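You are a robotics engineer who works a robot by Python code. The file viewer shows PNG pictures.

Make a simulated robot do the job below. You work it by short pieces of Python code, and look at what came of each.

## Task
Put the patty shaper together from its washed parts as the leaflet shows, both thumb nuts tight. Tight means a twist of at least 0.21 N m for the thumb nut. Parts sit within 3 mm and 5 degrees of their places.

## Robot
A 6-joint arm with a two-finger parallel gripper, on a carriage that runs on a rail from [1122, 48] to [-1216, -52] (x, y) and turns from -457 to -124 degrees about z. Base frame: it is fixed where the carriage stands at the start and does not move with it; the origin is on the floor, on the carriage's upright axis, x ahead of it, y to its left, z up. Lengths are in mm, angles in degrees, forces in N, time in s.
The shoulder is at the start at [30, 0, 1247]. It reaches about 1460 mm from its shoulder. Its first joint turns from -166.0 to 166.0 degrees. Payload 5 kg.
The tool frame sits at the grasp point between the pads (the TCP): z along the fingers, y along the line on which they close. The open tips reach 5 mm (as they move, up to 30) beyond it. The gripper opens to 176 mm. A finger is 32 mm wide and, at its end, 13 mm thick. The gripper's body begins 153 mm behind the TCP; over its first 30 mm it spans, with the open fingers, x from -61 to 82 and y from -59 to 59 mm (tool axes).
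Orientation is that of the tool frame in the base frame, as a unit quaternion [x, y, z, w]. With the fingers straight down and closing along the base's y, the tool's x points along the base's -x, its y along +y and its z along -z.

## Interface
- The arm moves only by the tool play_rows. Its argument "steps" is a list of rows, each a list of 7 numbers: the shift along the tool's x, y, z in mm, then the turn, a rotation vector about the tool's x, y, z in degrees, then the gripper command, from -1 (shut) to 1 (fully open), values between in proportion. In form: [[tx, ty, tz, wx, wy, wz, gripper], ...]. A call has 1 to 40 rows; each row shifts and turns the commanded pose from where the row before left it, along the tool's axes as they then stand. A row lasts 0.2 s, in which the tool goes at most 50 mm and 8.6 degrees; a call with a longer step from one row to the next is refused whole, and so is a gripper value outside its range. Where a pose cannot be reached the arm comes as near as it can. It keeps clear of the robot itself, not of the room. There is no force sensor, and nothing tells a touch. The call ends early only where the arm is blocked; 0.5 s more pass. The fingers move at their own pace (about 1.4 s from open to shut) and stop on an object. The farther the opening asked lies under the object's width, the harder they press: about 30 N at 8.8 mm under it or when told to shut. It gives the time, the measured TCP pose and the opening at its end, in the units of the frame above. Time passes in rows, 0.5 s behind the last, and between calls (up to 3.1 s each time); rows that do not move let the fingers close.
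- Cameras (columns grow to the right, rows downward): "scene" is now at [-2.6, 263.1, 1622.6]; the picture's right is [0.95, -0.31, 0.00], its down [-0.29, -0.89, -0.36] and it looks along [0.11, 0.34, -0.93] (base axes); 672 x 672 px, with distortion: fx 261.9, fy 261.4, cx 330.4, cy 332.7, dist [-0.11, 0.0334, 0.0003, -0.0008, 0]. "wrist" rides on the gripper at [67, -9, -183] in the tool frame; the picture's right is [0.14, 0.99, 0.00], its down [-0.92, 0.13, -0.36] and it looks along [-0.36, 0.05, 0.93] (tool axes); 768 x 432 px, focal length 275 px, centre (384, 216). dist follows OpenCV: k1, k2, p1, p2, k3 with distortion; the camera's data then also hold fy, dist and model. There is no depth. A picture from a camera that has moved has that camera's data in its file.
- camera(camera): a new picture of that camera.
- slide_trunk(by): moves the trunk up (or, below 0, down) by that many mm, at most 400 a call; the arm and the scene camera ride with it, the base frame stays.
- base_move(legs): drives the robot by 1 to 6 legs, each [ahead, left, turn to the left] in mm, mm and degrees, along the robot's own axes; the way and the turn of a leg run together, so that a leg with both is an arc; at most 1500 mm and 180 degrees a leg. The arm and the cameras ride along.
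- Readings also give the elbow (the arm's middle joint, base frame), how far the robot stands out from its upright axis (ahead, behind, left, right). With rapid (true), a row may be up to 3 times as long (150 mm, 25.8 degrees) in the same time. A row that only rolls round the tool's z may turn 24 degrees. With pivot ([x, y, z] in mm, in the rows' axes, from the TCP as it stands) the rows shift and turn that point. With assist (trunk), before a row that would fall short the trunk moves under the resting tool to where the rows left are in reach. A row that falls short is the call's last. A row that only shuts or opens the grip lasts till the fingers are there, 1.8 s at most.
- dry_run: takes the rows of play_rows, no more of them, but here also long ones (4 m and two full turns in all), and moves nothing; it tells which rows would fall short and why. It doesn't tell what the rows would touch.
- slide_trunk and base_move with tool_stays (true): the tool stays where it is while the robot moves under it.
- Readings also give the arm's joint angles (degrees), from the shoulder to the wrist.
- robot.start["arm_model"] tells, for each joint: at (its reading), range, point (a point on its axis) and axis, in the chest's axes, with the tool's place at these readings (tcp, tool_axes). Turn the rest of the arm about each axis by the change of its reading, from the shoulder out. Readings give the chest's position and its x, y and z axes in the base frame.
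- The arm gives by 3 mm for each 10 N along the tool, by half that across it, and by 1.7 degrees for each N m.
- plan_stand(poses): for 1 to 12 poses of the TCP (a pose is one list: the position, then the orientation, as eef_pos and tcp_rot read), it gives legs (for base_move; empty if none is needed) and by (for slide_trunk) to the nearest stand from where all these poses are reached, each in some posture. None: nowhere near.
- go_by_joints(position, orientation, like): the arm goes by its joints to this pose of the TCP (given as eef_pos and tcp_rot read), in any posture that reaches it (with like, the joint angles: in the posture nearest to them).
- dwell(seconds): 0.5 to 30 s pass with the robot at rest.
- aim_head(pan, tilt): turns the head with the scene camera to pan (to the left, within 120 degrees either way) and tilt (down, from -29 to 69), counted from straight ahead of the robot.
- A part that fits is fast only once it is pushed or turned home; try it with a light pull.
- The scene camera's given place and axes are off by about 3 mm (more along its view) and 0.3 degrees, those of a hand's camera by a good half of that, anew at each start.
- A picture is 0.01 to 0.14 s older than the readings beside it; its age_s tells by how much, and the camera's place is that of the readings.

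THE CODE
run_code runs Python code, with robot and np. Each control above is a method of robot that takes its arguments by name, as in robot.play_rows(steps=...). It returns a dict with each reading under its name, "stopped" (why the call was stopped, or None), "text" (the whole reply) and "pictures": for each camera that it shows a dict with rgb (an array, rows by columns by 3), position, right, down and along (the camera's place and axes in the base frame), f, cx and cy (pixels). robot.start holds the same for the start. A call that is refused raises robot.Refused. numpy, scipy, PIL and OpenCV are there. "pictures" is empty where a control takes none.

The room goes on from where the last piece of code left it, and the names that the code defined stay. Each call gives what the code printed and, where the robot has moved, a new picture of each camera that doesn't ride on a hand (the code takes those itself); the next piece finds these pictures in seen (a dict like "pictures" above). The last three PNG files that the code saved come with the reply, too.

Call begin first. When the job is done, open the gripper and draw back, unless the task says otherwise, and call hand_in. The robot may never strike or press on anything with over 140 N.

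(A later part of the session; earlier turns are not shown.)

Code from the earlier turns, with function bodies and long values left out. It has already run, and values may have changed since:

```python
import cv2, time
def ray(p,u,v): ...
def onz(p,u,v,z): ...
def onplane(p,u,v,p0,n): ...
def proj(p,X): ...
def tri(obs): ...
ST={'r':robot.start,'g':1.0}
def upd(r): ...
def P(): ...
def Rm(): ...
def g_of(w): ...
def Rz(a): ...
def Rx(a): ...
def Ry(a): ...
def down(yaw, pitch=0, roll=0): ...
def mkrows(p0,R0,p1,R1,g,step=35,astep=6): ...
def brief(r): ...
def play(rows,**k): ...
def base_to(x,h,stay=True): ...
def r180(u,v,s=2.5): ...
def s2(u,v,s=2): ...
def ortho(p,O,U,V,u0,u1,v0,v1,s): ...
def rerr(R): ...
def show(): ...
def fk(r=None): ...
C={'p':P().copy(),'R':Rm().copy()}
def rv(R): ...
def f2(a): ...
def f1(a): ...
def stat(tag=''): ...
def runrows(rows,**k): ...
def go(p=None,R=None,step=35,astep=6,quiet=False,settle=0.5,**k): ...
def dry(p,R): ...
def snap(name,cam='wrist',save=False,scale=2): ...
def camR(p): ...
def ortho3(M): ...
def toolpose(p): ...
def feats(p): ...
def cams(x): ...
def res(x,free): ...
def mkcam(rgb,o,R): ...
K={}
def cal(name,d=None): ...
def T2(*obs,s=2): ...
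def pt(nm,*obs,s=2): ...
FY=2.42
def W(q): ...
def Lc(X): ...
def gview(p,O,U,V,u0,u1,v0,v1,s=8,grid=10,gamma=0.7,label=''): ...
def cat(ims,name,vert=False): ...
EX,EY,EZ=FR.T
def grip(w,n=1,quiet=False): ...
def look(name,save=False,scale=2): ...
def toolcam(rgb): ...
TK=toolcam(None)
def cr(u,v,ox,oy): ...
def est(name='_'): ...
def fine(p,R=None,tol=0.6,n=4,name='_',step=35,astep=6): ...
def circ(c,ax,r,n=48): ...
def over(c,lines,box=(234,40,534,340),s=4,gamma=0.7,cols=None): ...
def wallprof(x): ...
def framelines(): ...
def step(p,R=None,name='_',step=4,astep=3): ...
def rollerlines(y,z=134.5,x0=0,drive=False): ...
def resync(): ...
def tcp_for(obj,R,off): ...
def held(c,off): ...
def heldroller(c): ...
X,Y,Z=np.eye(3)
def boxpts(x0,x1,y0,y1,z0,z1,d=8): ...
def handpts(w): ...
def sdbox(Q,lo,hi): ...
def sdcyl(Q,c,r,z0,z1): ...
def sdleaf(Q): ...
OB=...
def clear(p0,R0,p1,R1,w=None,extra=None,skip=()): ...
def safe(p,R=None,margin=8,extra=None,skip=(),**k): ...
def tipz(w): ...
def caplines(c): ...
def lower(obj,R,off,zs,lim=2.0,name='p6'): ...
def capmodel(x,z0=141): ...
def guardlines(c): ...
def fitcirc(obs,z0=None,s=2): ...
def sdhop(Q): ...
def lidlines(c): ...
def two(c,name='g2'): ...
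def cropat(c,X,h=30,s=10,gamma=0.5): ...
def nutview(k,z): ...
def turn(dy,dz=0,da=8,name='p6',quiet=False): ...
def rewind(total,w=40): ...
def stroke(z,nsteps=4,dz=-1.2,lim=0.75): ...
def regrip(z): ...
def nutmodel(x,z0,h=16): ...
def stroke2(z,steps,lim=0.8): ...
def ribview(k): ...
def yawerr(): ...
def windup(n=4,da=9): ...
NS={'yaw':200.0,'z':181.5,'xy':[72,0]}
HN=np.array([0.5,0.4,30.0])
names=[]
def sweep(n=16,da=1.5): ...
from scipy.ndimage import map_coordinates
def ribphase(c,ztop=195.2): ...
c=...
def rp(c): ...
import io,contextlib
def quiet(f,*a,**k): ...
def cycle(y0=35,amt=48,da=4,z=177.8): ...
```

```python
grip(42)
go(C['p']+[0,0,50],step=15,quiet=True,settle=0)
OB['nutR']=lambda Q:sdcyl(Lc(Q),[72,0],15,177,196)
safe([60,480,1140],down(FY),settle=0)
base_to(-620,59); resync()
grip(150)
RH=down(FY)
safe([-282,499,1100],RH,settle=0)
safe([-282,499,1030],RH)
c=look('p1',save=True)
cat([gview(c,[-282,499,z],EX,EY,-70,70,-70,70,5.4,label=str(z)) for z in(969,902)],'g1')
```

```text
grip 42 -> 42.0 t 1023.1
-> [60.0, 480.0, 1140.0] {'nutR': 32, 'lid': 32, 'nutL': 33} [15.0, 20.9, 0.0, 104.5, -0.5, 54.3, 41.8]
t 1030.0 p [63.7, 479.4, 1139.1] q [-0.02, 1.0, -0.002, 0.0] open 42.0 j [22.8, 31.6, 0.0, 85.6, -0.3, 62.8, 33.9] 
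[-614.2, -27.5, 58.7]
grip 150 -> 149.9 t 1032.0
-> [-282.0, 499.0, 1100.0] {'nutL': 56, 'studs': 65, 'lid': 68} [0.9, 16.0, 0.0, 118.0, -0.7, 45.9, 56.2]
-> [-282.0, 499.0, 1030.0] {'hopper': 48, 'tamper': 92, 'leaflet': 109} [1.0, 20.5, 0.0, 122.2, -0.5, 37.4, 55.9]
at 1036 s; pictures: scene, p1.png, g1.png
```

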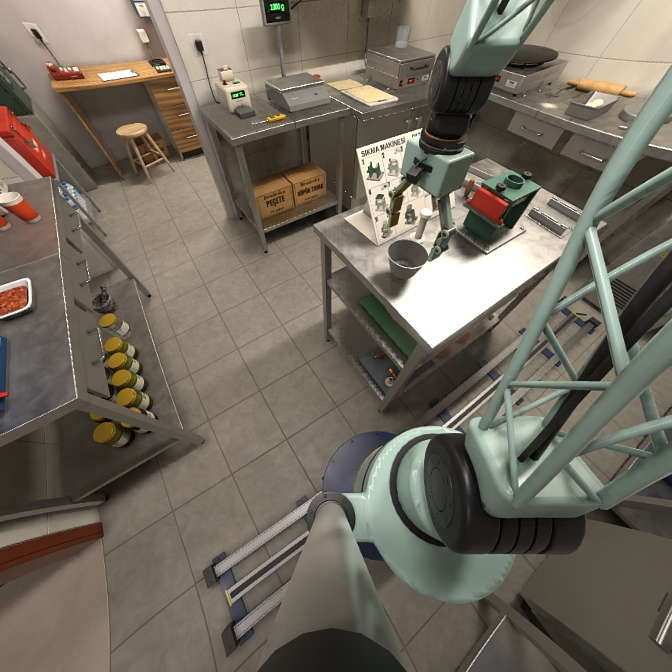

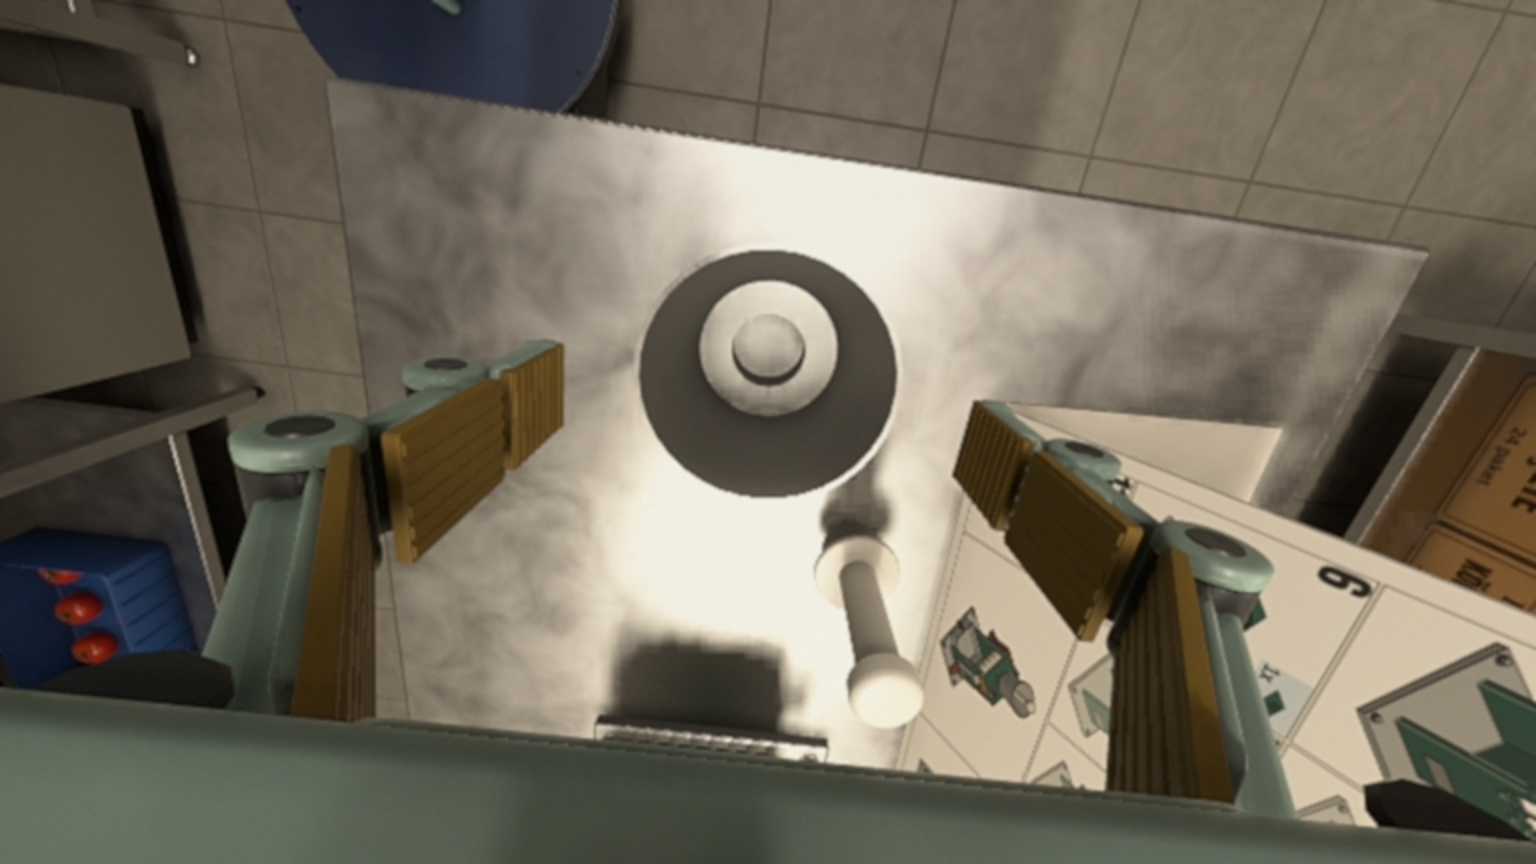

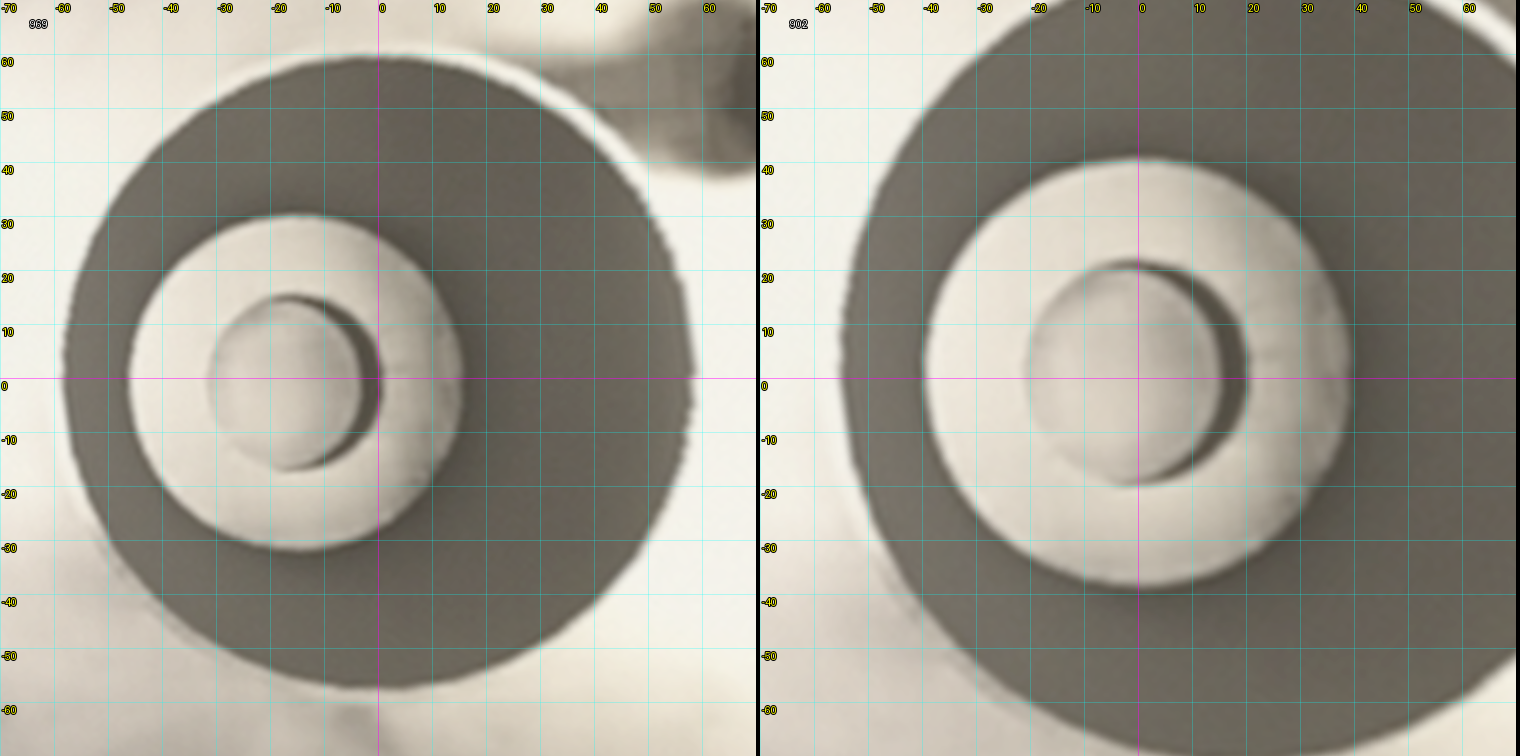

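```python
grip(142)
go([-282.1,499.7,985],RH,step=15,quiet=True)
c=fine([-282.1,499.7,971],RH,n=3,step=8,name='p1',tol=0.5)
grip(119); upd(robot.dwell(seconds=0.3+0.2)); grip(0); upd(robot.dwell(seconds=0.5)); c=look('p2'); print(c['t'],ST['r']['opening'])
zh=c['t'][2]-969
step(C['p']+[0,0,6],step=3,name='p3')
step(C['p']+[0,0,25],step=8,name='p4')
cat([cat([gview(toolcam(K[k]['rgb']),[0,0,zh+dz],[-1,0,0],[0,1,0],-70,70,-66,66,5,label=k) for dz in(0,67)],None) for k in('p2','p4')],'g1',True)
```

```text
grip 142 -> 141.9 t 1036.8
fine 2 local [-444.1, 0.5, 91.7] err [-0.8, -0.6, 0.7] [0.11, -0.06, 0.26] t 1042.1 op 141.9 j [1.2, 24.9, 0.0, 124.7, 0.0, 30.2, 55.1]
grip 119 -> 119.2 t 1042.6
grip 0 -> 118.2 t 1043.9
[-282.6  499.   971.9] 118.2
cmd [-443.4, 1.1, 97.0] at [-444.9, 0.3, 97.3] d [-1.5, -0.8, 0.3] dR [0.13, -0.08, 0.24] op 118.2 t 1045.7
cmd [-443.4, 1.1, 122.0] at [-444.2, 0.2, 121.9] d [-0.8, -0.8, -0.1] dR [-0.02, -0.05, 0.15] op 118.2 t 1047.4
at 1047 s; pictures: scene, g1.png
```

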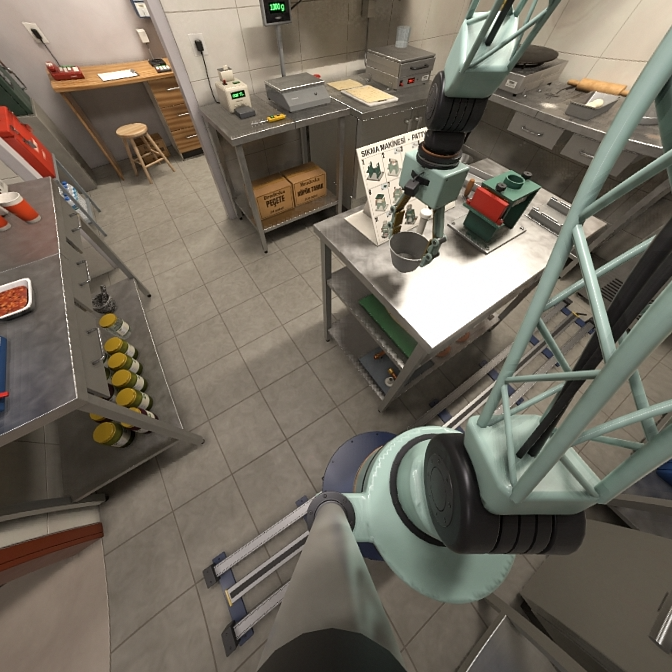

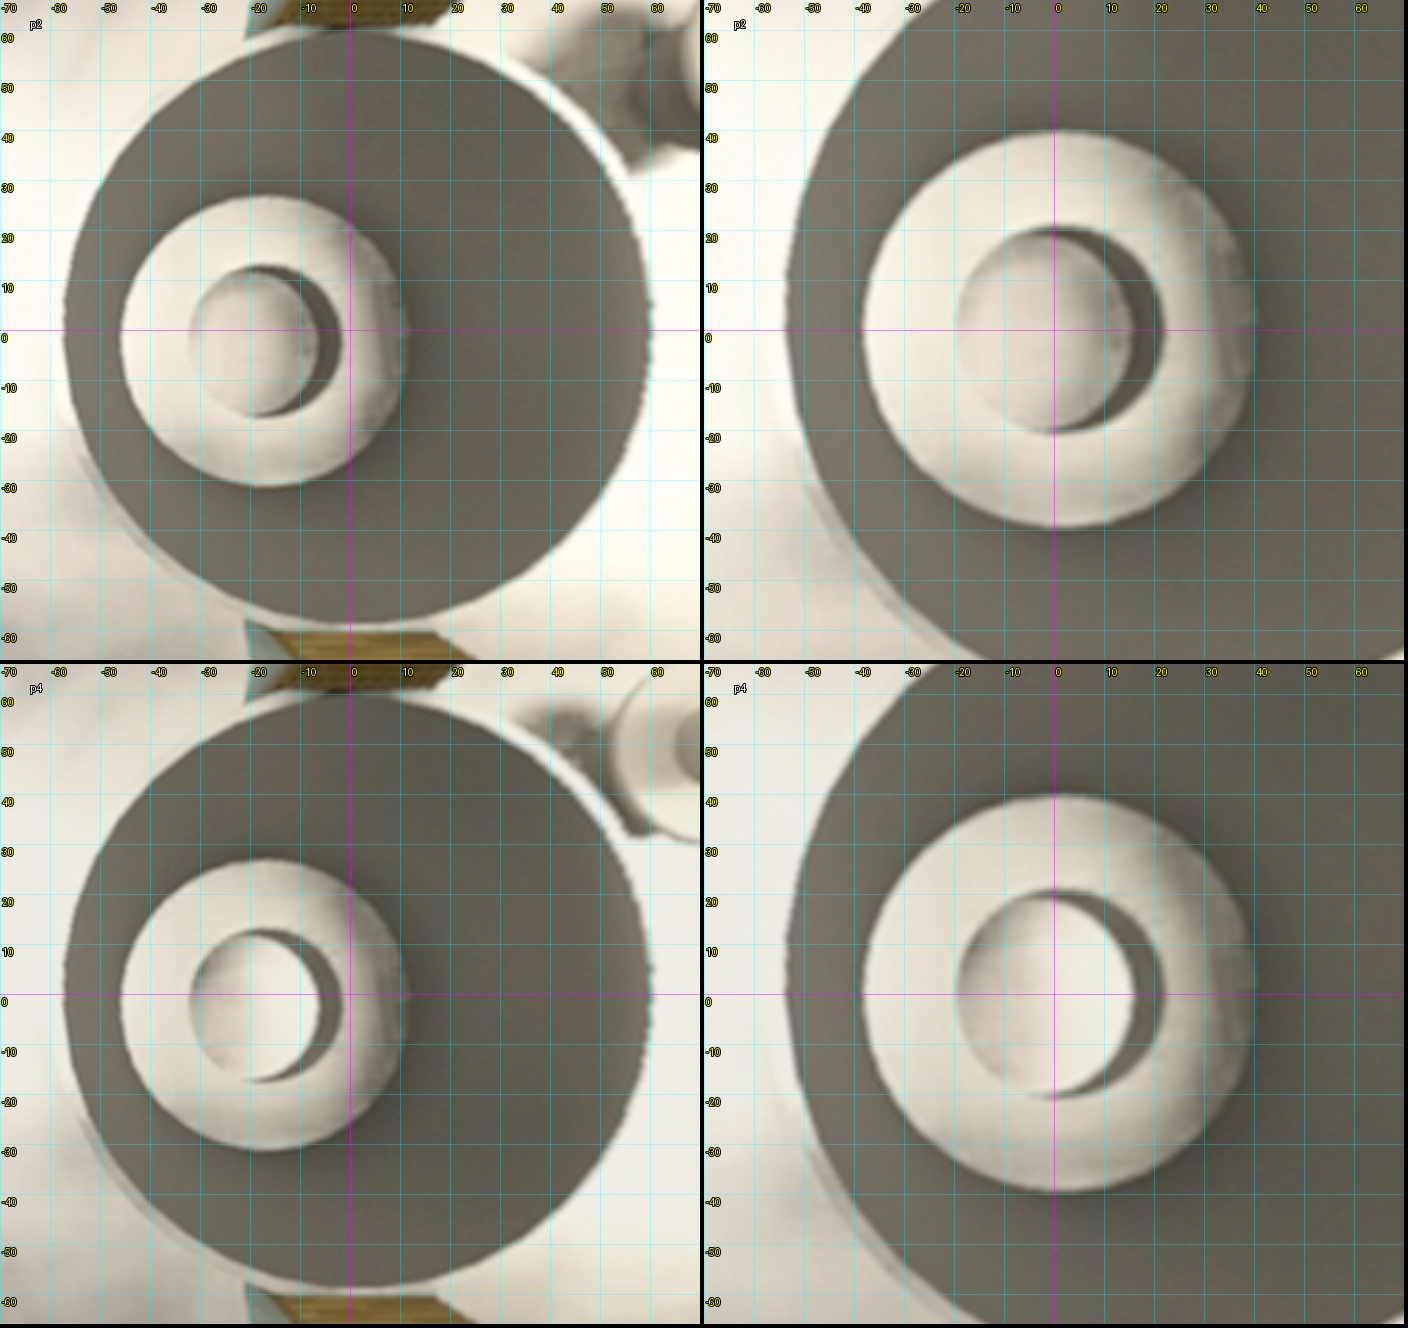

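```python
HH=np.array([-1.1,0.3,91.2]); hx=np.vstack([circ([0,0,z],[0,0,1],r,24) for z,r in((3,62),(35,52),(72,42),(91,24))])
del OB['hopper']
go([C['p'][0],C['p'][1],1200],step=20,quiet=True,settle=0)
safe(tcp_for([0,0,225],RH,HH),RH,extra=hx,step=20)
c=fine(tcp_for([0,0,202],RH,HH),RH,n=3,step=8,name='p5',tol=0.5); print(held(c,HH))
im0=gview(toolcam(c['rgb']),[0,0,zh+67],[-1,0,0],[0,1,0],-45,45,-45,45,7)
c,ok=lower([0,0],RH,HH,[197,193,189,184,179,175],lim=2.5)
cat([im0,gview(toolcam(c['rgb']),[0,0,zh+67],[-1,0,0],[0,1,0],-45,45,-45,45,7)],'g1')
```

```text
-> [159.8, 517.0, 1196.2] {'lid': 29, 'nutL': 30, 'studs': 33} [24.6, 39.5, 0.0, 63.0, 0.0, 77.3, 31.6]
fine 2 local [-1.8, 0.3, 294.0] err [-0.7, 0.6, 0.8] [0.08, -0.08, -0.25] t 1059.0 op 118.2 j [24.6, 40.0, 0.0, 65.2, 0.0, 74.7, 32.2]
[ -0.6   0.8 202.8]
cmd [-1.1, -0.3, 288.2] at [-1.6, -1.1, 288.0] d [-0.5, -0.8, -0.2] dR [0.13, -0.07, -0.26] op 118.2 t 1060.2
   obj [-0.4, -0.6, 196.8]
cmd [-1.1, -0.3, 284.2] at [-3.0, -0.8, 284.2] d [-1.9, -0.5, 0.0] dR [-0.26, 0.05, -0.19] op 118.2 t 1061.4
   obj [-2.0, -0.9, 193.0]
cmd [-1.1, -0.3, 280.2] at [-1.3, -1.3, 279.6] d [-0.2, -1.0, -0.6] dR [-0.05, 0.09, -0.32] op 118.2 t 1062.4
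   obj [-0.3, -1.1, 188.4]
cmd [-1.1, -0.3, 275.2] at [-1.4, -0.4, 275.2] d [-0.3, -0.1, -0.0] dR [-0.33, 0.1, -0.3] op 118.2 t 1063.5
   obj [-0.5, -0.6, 184.0]
cmd [-1.1, -0.3, 270.2] at [-1.0, -0.4, 270.2] d [0.1, -0.1, 0.0] dR [-0.22, -0.01, -0.23] op 118.2 t 1064.7
   obj [0.1, -0.5, 179.0]
cmd [-1.1, -0.3, 266.2] at [-1.4, -0.7, 269.5] d [-0.3, -0.4, 3.3] dR [-0.12, -0.1, -0.26] op 118.2 t 1065.6
   obj [-0.2, -0.6, 178.3]
at 1066 s; pictures: scene, g1.png
```

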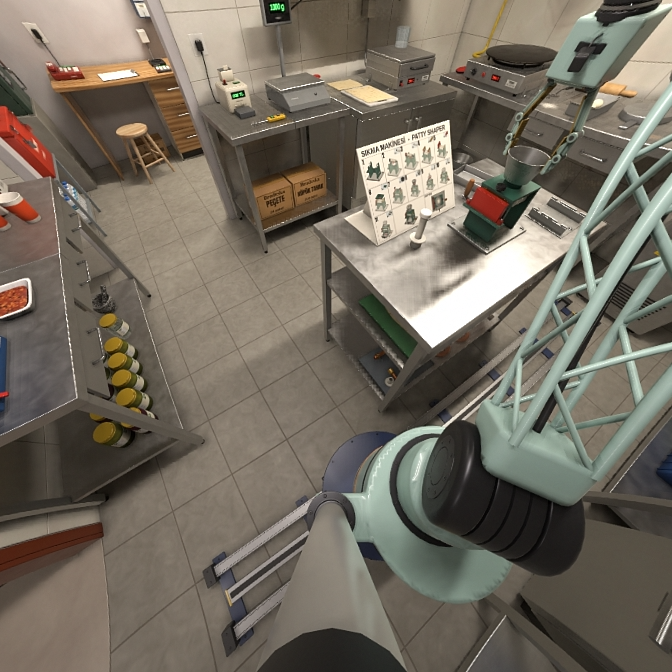

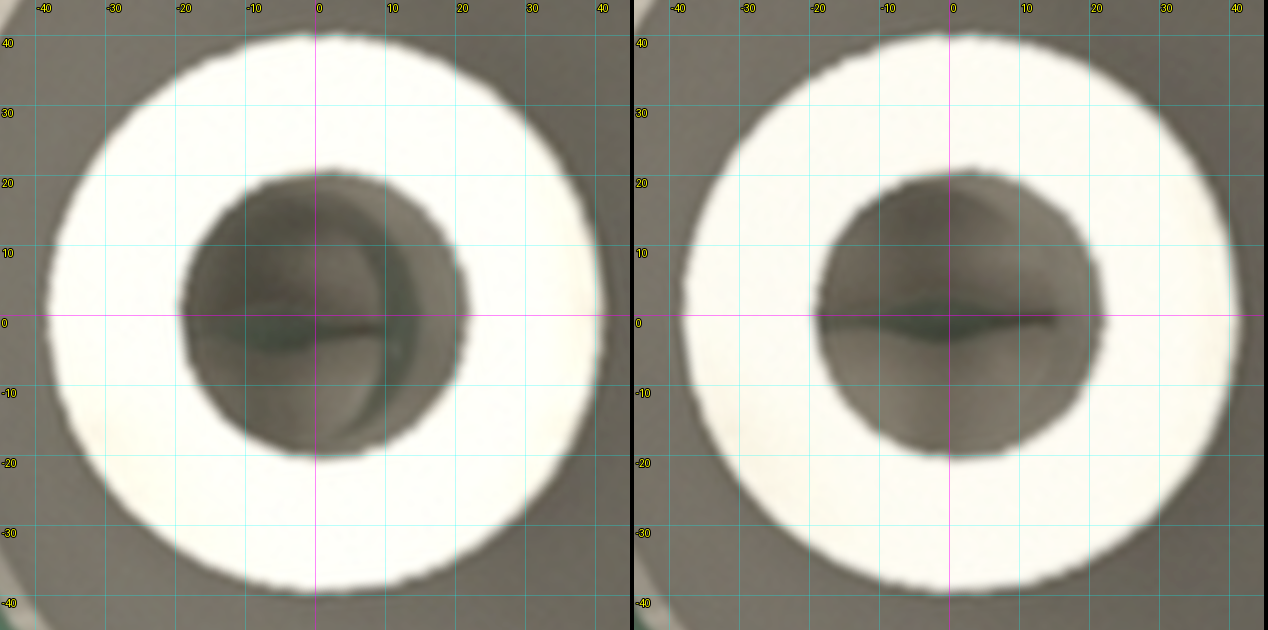

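```python
step(tcp_for([0,0,178],RH,HH))
grip(140); upd(robot.dwell(seconds=0.5))
go(C['p']+[0,0,50],step=15,quiet=True)
def sdhop2(Q):
    Q=Lc(Q); r=np.clip(41+(Q[:,2]-196)/71*21,25,62); d=np.c_[np.hypot(Q[:,0],Q[:,1])-r,np.maximum(Q[:,2]-268,196-Q[:,2])]
    return np.linalg.norm(np.maximum(d,0),axis=1)+np.minimum(d.max(1),0)
OB['hopper']=sdhop2
c=look('q9')
safe([-150,560,1200],RH,settle=0)
safe([-150,580,1060],RH)
c=look('p1')
def sideview(k,cen,z0,z1,hw=35,s=6):
    c=K[k]; d=np.array(cen)-c['position']; d[2]=0; d/=np.linalg.norm(d); U=np.array([d[1],-d[0],0])
    return gview(c,[cen[0],cen[1],0],U,Z,-hw,hw,z0,z1,s,label=k,gamma=1)
cat([sideview(k,[-150,580,0],870,1030) for k in('n4','n3')]+[gview(c,[-150,580,1011],X,Y,-35,35,-35,35,6,gamma=1.5,grid=5)],'g1')
```

```text
cmd [-1.1, -0.3, 269.2] at [-1.7, -1.4, 269.5] d [-0.6, -1.1, 0.3] dR [-0.31, 0.11, -0.27] op 118.2 t 1066.6
grip 140 -> 140.4 t 1067.4
-> [-150.0, 560.0, 1200.0] {'hopper': 35, 'lid': 112, 'nutL': 113} [7.4, 21.4, 0.0, 95.6, -0.7, 62.9, 49.6]
-> [-150.0, 580.0, 1060.0] {'tamper': 52, 'leaflet': 64, 'table': 163} [6.8, 28.4, 0.0, 102.3, -0.1, 49.6, 50.0]
at 1074 s; pictures: scene, g1.png
```

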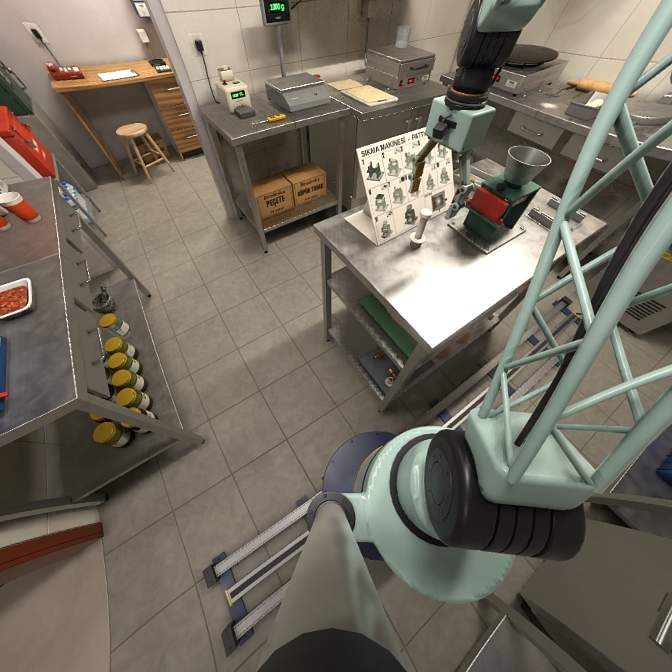

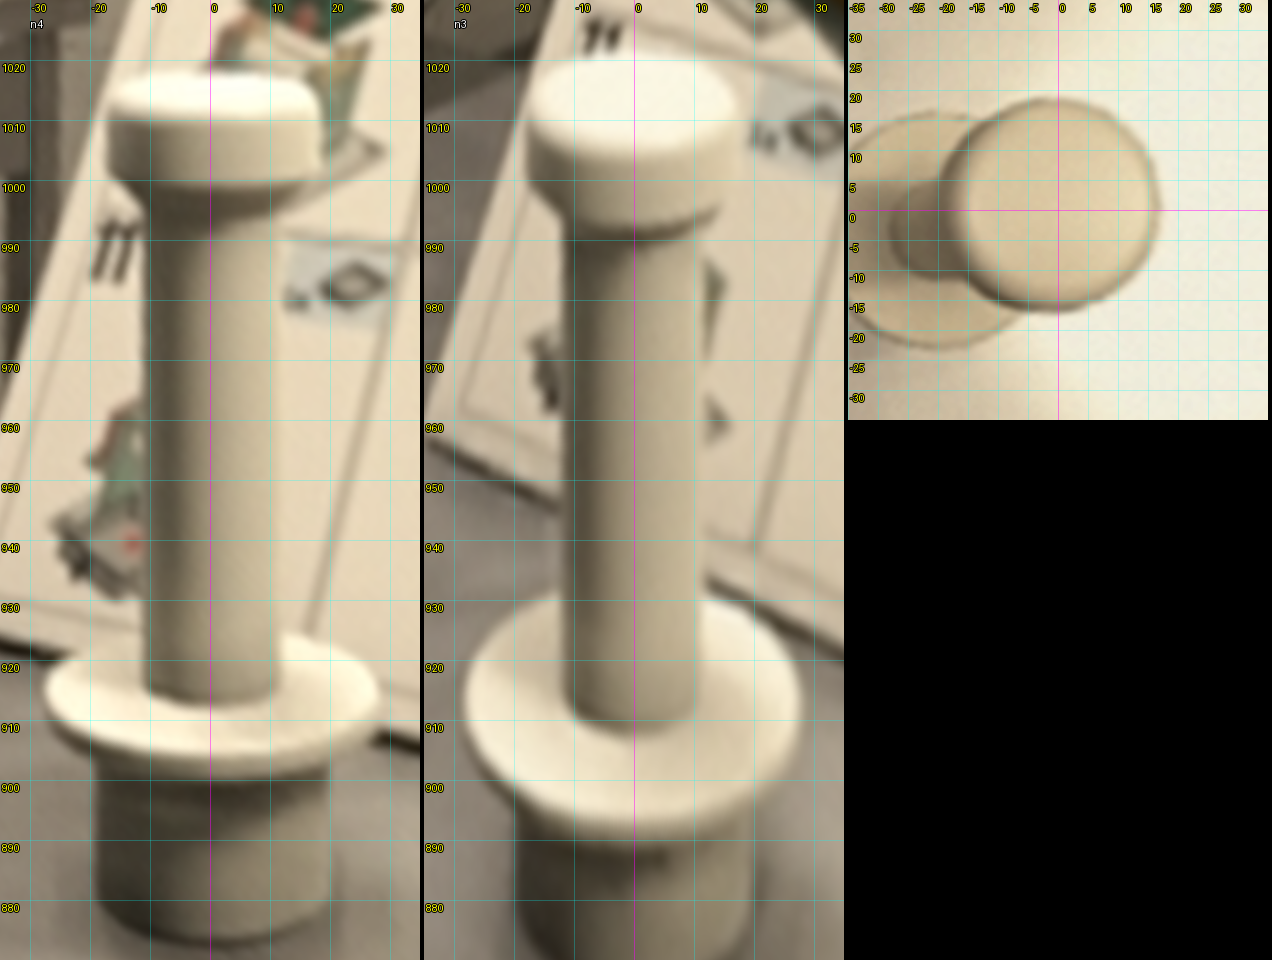

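```python
grip(52)
tT=np.array([-150.5,580.4,1018.5])
go(tT+[0,0,25],RH,step=15,quiet=True)
c=fine(tT,RH,n=3,step=8,name='p1',tol=0.5)
grip(33); grip(0); upd(robot.dwell(seconds=0.5)); c=look('p2'); print(c['t'],ST['r']['opening'])
zk=c['t'][2]-1012.5; zb=c['t'][2]-880.7
step(C['p']+[0,0,6],step=3,name='p3')
step(C['p']+[0,0,25],step=8,name='p4')
cat([cat([gview(toolcam(K[k]['rgb']),[0,0,z],[-1,0,0],[0,1,0],-40,30,-32,32,8,label=k,grid=5,gamma=1.3) for z in(zk,zb-34)],None) for k in('p2','p4')],'g1',True)
```

```text
grip 52 -> 51.6 t 1075.0
fine 2 local [-308.0, 77.4, 138.4] err [0.5, 1.2, -0.1] [-0.3, 0.14, -0.21] t 1080.4 op 51.6 j [6.5, 30.9, 0.0, 104.0, -0.2, 45.3, 50.3]
grip 33 -> 35.5 t 1081.1
grip 0 -> 35.5 t 1081.7
[-150.2  581.5 1018.4] 35.5
cmd [-308.5, 76.1, 144.5] at [-308.2, 76.6, 143.8] d [0.3, 0.5, -0.7] dR [-0.42, 0.11, -0.31] op 35.5 t 1083.5
cmd [-308.5, 76.1, 169.5] at [-307.9, 77.5, 169.1] d [0.6, 1.3, -0.4] dR [-0.33, 0.1, -0.32] op 35.5 t 1085.2
at 1085 s; pictures: scene, g1.png
```

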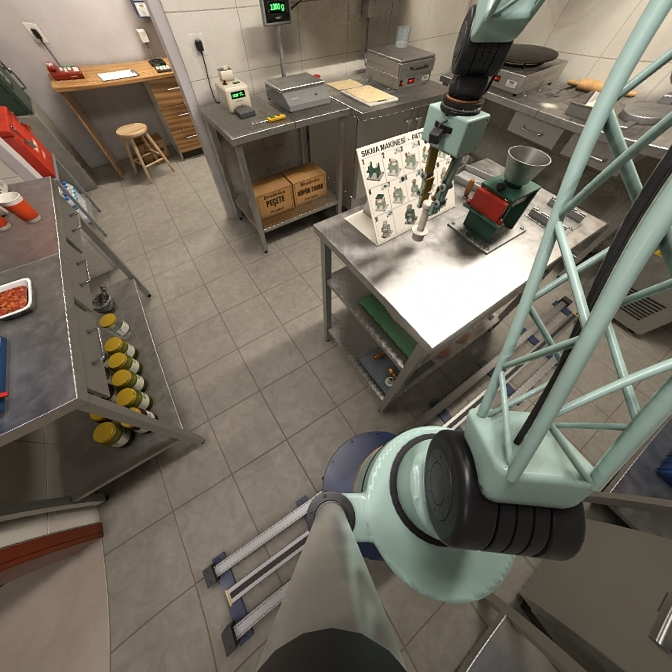

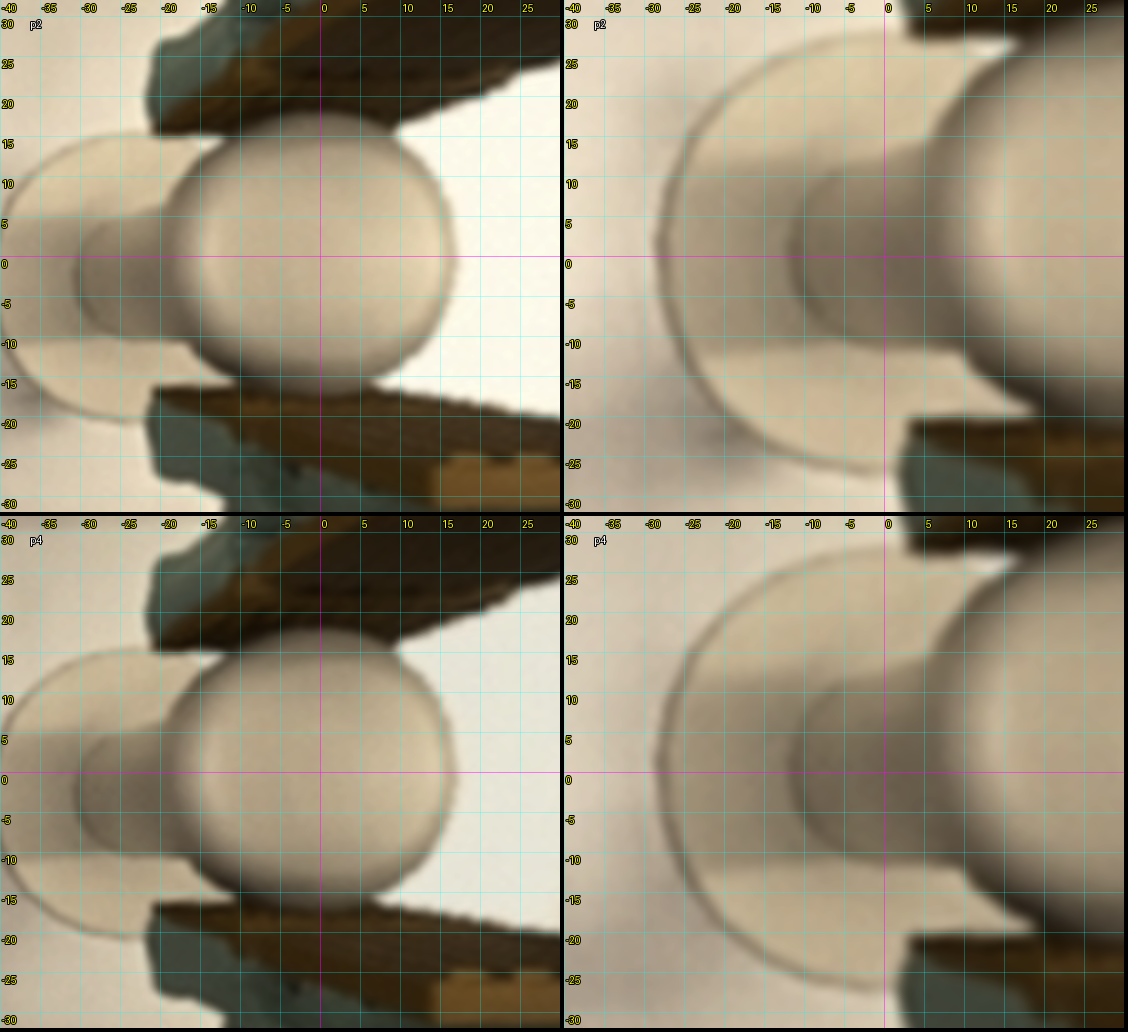

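```python
HT=np.array([0.3,0.5,zb]); tx=np.vstack([circ([0,0,z],[0,0,1],r,16) for z,r in((zb,20),(zb-30,28),(zb-70,12))])
del OB['tamper']
go([C['p'][0],C['p'][1]-20,1200],step=25,quiet=True,settle=0)
safe([-20,530,1320],RH,extra=tx,step=25,settle=0)
base_to(-400,59); resync()
safe(tcp_for([0,0,295],RH,HT),RH,extra=tx,step=25)
go(tcp_for([0,0,230],RH,HT),RH,step=15,quiet=True)
c=fine(tcp_for([-0.2,-0.4,208],RH,HT),RH,n=3,step=8,name='p5',tol=0.5); print(held(c,HT))
cat([gview(K[k],W([0,0,z]),EX,EY,-65,45,-50,50,6.5,label=k,grid=5) for k,z in(('q9',199.8),('p5',199.8))],'g1')
```

```text
-> [-20.0, 530.0, 1320.0] {'hopper': 105, 'nutL': 130, 'guard': 139} [16.6, 25.2, 0.0, 74.2, 0.4, 81.1, 40.1]
t 1093.9 p [-17.3, 530.2, 1321.0] q [-0.018, 1.0, 0.0, -0.003] open 35.5 j [4.0, 11.5, 0.0, 95.0, 0.2, 73.7, 52.6] 
[-399.8, -16.7, 58.8]
-> [161.2, 516.9, 1312.7] {'hopper': 27, 'lid': 99, 'nutL': 101} [15.9, 21.2, 0.0, 82.0, 0.2, 76.9, 40.3]
fine 2 local [-0.4, -0.4, 344.9] err [-0.5, 0.5, -0.7] [0.06, 0.13, 0.21] t 1102.8 op 35.5 j [15.9, 22.9, 0.0, 89.9, 0.2, 67.3, 40.2]
[ -1.    0.3 207.3]
at 1103 s; pictures: scene, g1.png
```

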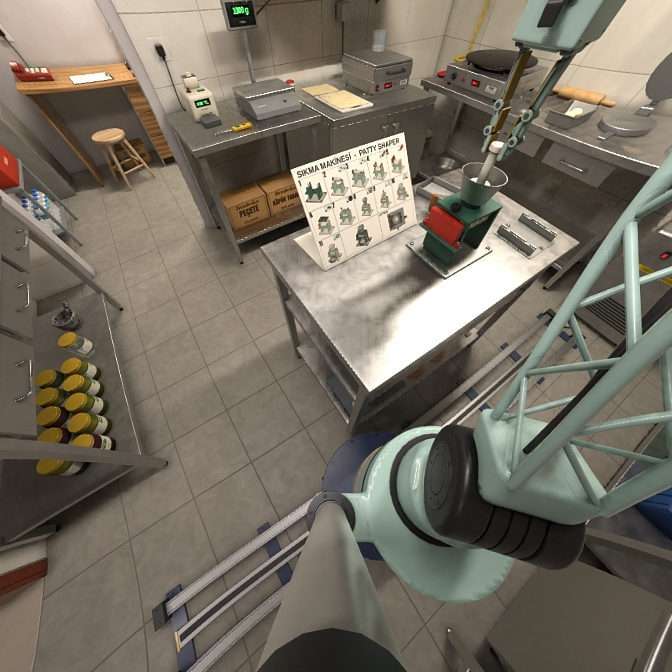

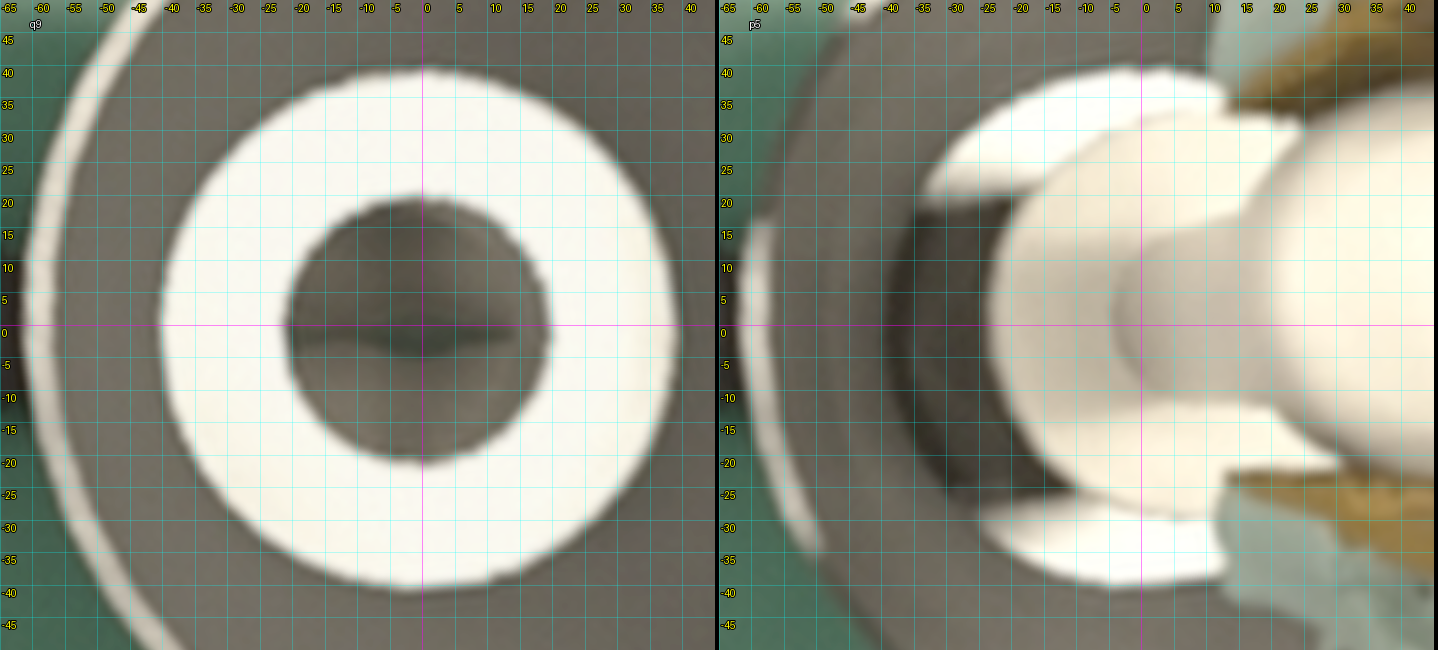

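```python
c,ok=lower([-0.4,-0.6],RH,HT,[202,197,192,184,176,171,167],lim=2.8)
gview(c,W([0,0,204]),EX,EY,-65,45,-50,50,6.5,grid=5).save('g1.png')
```

```text
cmd [-0.1, -1.1, 339.7] at [0.6, -0.3, 338.4] d [0.7, 0.8, -1.3] dR [0.07, 0.19, 0.27] op 35.5 t 1104.2
   obj [-0.2, 0.4, 200.7]
cmd [-0.1, -1.1, 334.7] at [-1.3, -1.4, 334.1] d [-1.2, -0.3, -0.5] dR [0.04, 0.2, 0.17] op 35.5 t 1105.4
   obj [-2.1, -0.8, 196.5]
cmd [-0.1, -1.1, 329.7] at [0.2, -2.0, 329.7] d [0.3, -0.9, 0.1] dR [0.03, 0.12, 0.25] op 35.5 t 1106.6
   obj [-0.4, -1.4, 192.1]
cmd [-0.1, -1.1, 321.7] at [1.3, -0.6, 321.1] d [1.4, 0.5, -0.5] dR [0.05, 0.11, 0.13] op 35.5 t 1107.8
   obj [0.7, 0.0, 183.5]
cmd [-0.1, -1.1, 313.7] at [-1.1, -1.6, 312.5] d [-1.0, -0.5, -1.2] dR [0.09, 0.12, 0.15] op 35.5 t 1109.0
   obj [-1.7, -0.9, 174.8]
cmd [-0.1, -1.1, 308.7] at [-0.5, -1.2, 308.6] d [-0.4, -0.1, -0.1] dR [0.01, 0.17, 0.21] op 35.5 t 1110.2
   obj [-1.3, -0.7, 170.9]
cmd [-0.1, -1.1, 304.7] at [-0.5, -1.2, 308.6] d [-0.4, -0.1, 4.0] dR [-0.03, 0.09, 0.21] op 35.5 t 1111.2
   obj [-1.0, -0.8, 171.0]
at 1111 s; pictures: scene, g1.png
```

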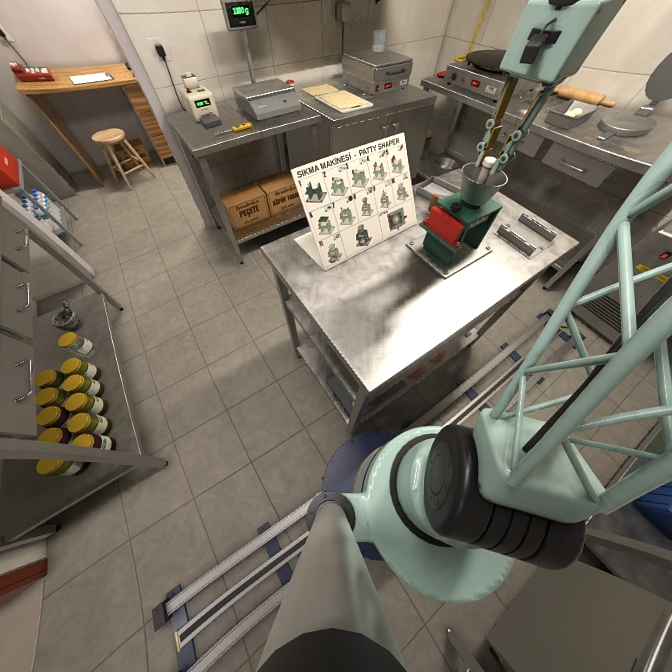

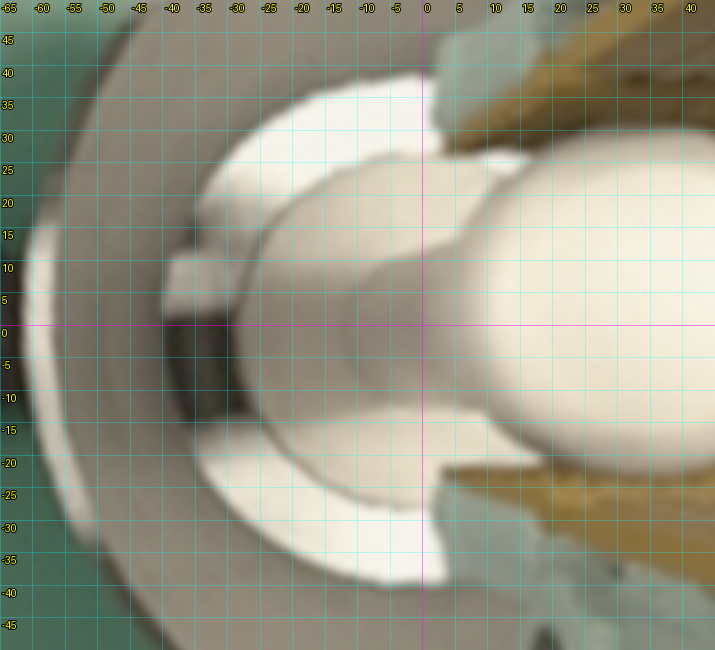

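```python
step(tcp_for([-0.4,-0.6,170.5],RH,HT))
grip(55); upd(robot.dwell(seconds=0.5))
go(C['p']+[0,0,55],step=15,quiet=True)
OB['tamper']=lambda Q:sdcyl(Lc(Q),[0,0],18,200,304)
safe([330,560,1245],down(FY+90),settle=0)
base_to(100,85); resync()
grip(176)
safe([370,660,1150],down(FY+150),settle=0)
safe([300,690,1010],down(155,20))
c=look('c3',save=True)
print(ST['r']['text'])
```

```text
cmd [-0.1, -1.1, 308.2] at [-0.5, -1.2, 308.6] d [-0.4, -0.1, 0.4] dR [-0.02, 0.11, 0.21] op 35.5 t 1112.1
grip 55 -> 54.7 t 1112.9
-> [330.0, 560.0, 1245.0] {'tamper': 30, 'hopper': 65, 'lid': 137} [21.2, 37.5, 0.0, 61.2, 0.3, 81.5, -55.0]
t 1133.5 p [319.7, 564.6, 1245.9] q [0.731, -0.682, 0.001, 0.002] open 54.7 j [18.2, 7.8, 0.0, 109.6, 0.0, 62.7, -25.6] 
[109.9, 1.2, 86.5]
grip 176 -> 175.8 t 1135.5
-> [370.0, 660.0, 1150.0] {'hopper': 62, 'tamper': 71, 'nutR': 104} [19.3, 20.2, 0.0, 104.5, 0.0, 55.6, -85.3]
-> [300.0, 690.0, 1010.0] {'lid': 9, 'rollers': 9, 'wallR': 10} [22.4, 28.6, 0.0, 113.7, 30.6, 42.3, -114.5]
clock: 1139.9
eef_pos: [299.4, 688.0, 1006.7]
tcp_rot: [0.961, -0.214, -0.17, -0.037]
opening: 175.8
joint angles: [22.4, 28.6, 0.0, 113.7, 30.6, 42.3, -114.5]
elbow: [261.5, 348.8, 1667.8]
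trunk travel left (down, up): [-85.0, 265.0]
robot x, y, heading: [109.9, 1.2, 86.5]
stands out: [800.0, 294.0, 1560.0, 1253.0]
chest position: [107.5, 3.7, 1118.9]
chest axes: [[0.0607, 0.9982, 0.0001], [-0.9982, 0.0607, 0.0], [0.0, -0.0001, 1.0]]
head pan, tilt: [0.0, 60.0]
at 1140 s; pictures: scene, c3.png
```

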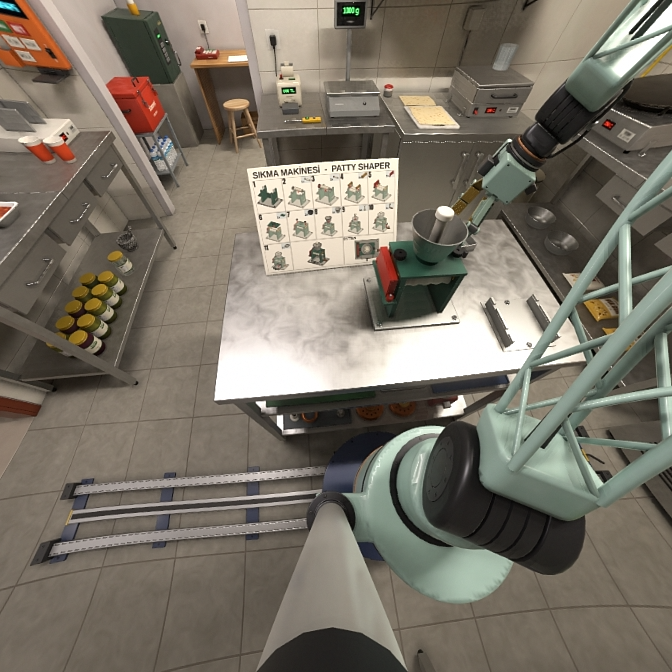

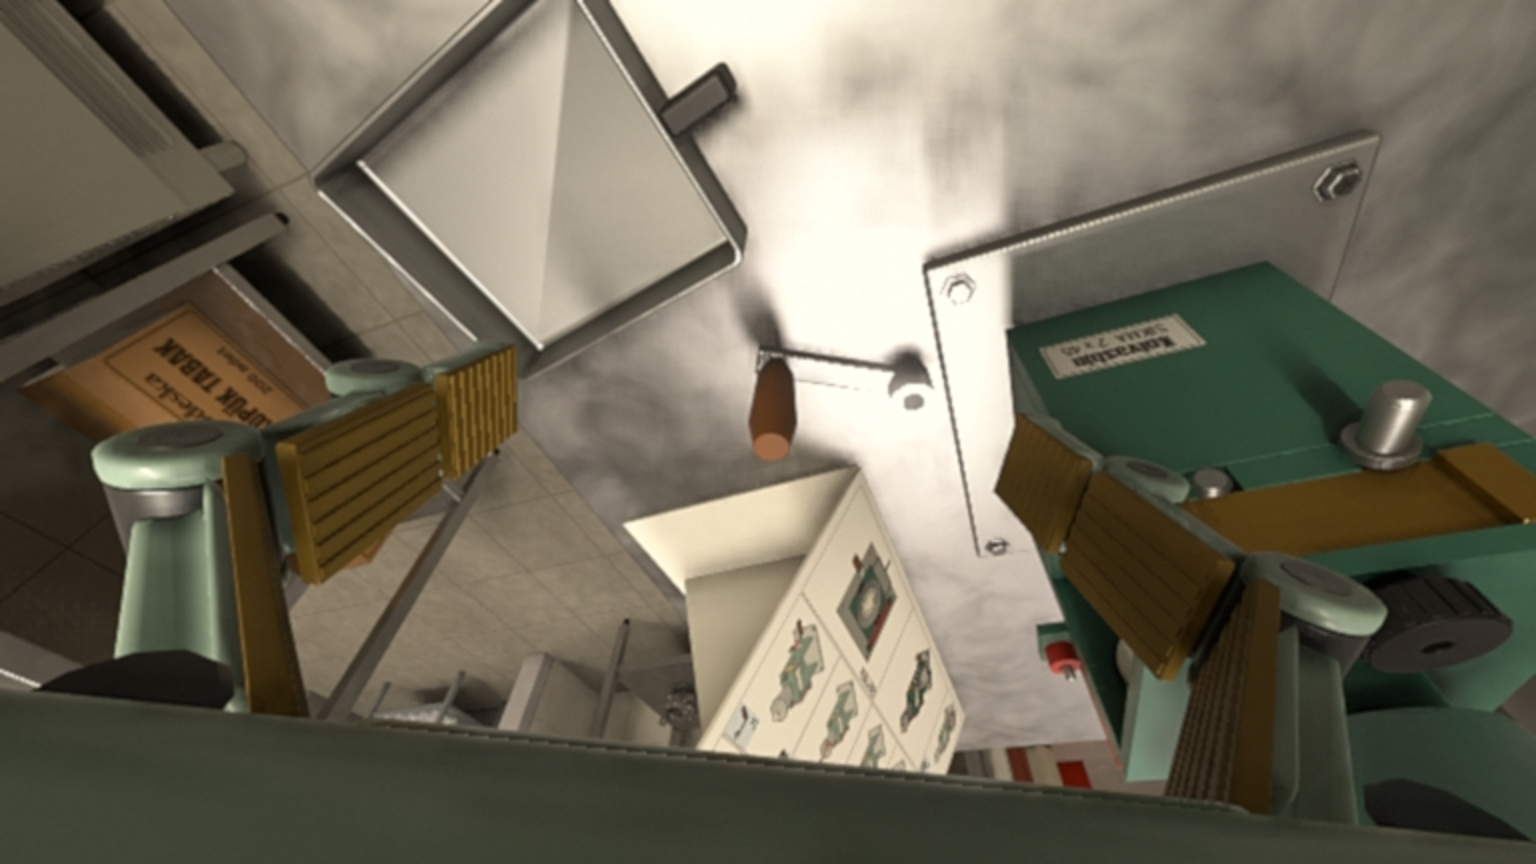

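```python
safe([340,700,1050],down(155,10),margin=5)
hub=pt('hub',('f2',910,362),('f4',619,172),('c1',1095,181),('c2',817,494),('c3',913,401),('q5',916,376),('q6',550,427))
top=pt('top',('f3',640,466),('f4',433,82),('c1',1027,343),('c2',722,470),('c3',771,446),('q6',464,546))
ad=top-hub; ad[2]=0; print(np.linalg.norm(ad),np.degrees(np.arctan2(ad[1],ad[0]))); ad/=np.linalg.norm(ad)
cat([gview(K[k],[hub[0],hub[1],880.7],ad,Z,-20,105,-15,90,6,label=k,grid=10) for k in('c3','r4')],'g1')
c=K['c3']; print(Lc(onplane(c,*s2(1407,397),W([106,0,0]),EX)),Lc(onplane(c,*s2(1407,397),W([0,-23,0]),EY)))
cat([gview(K[k],hub,X,Y,-20,20,-20,20,10,label=k,grid=5) for k in('f4','c1','q5')],'g2')
```

```text
-> [340.0, 700.0, 1050.0] {'lid': 9, 'rollers': 9, 'wallR': 10} [20.2, 27.0, 0.0, 107.6, 14.0, 46.1, -98.4]
hub [209.8, 633.7, 902.8] [0.3, 2.2, 1.0, 0.4, 0.2, 1.6, 0.2]
top [244.5, 706.1, 956.3] [1.1, 0.9, 1.0, 1.0, 0.3, 1.2]
80.25022439003146 64.40561805227128
[106.  -22.  138.5] [104.9 -23.  137.5]
at 1141 s; pictures: scene, g1.png, g2.png
```

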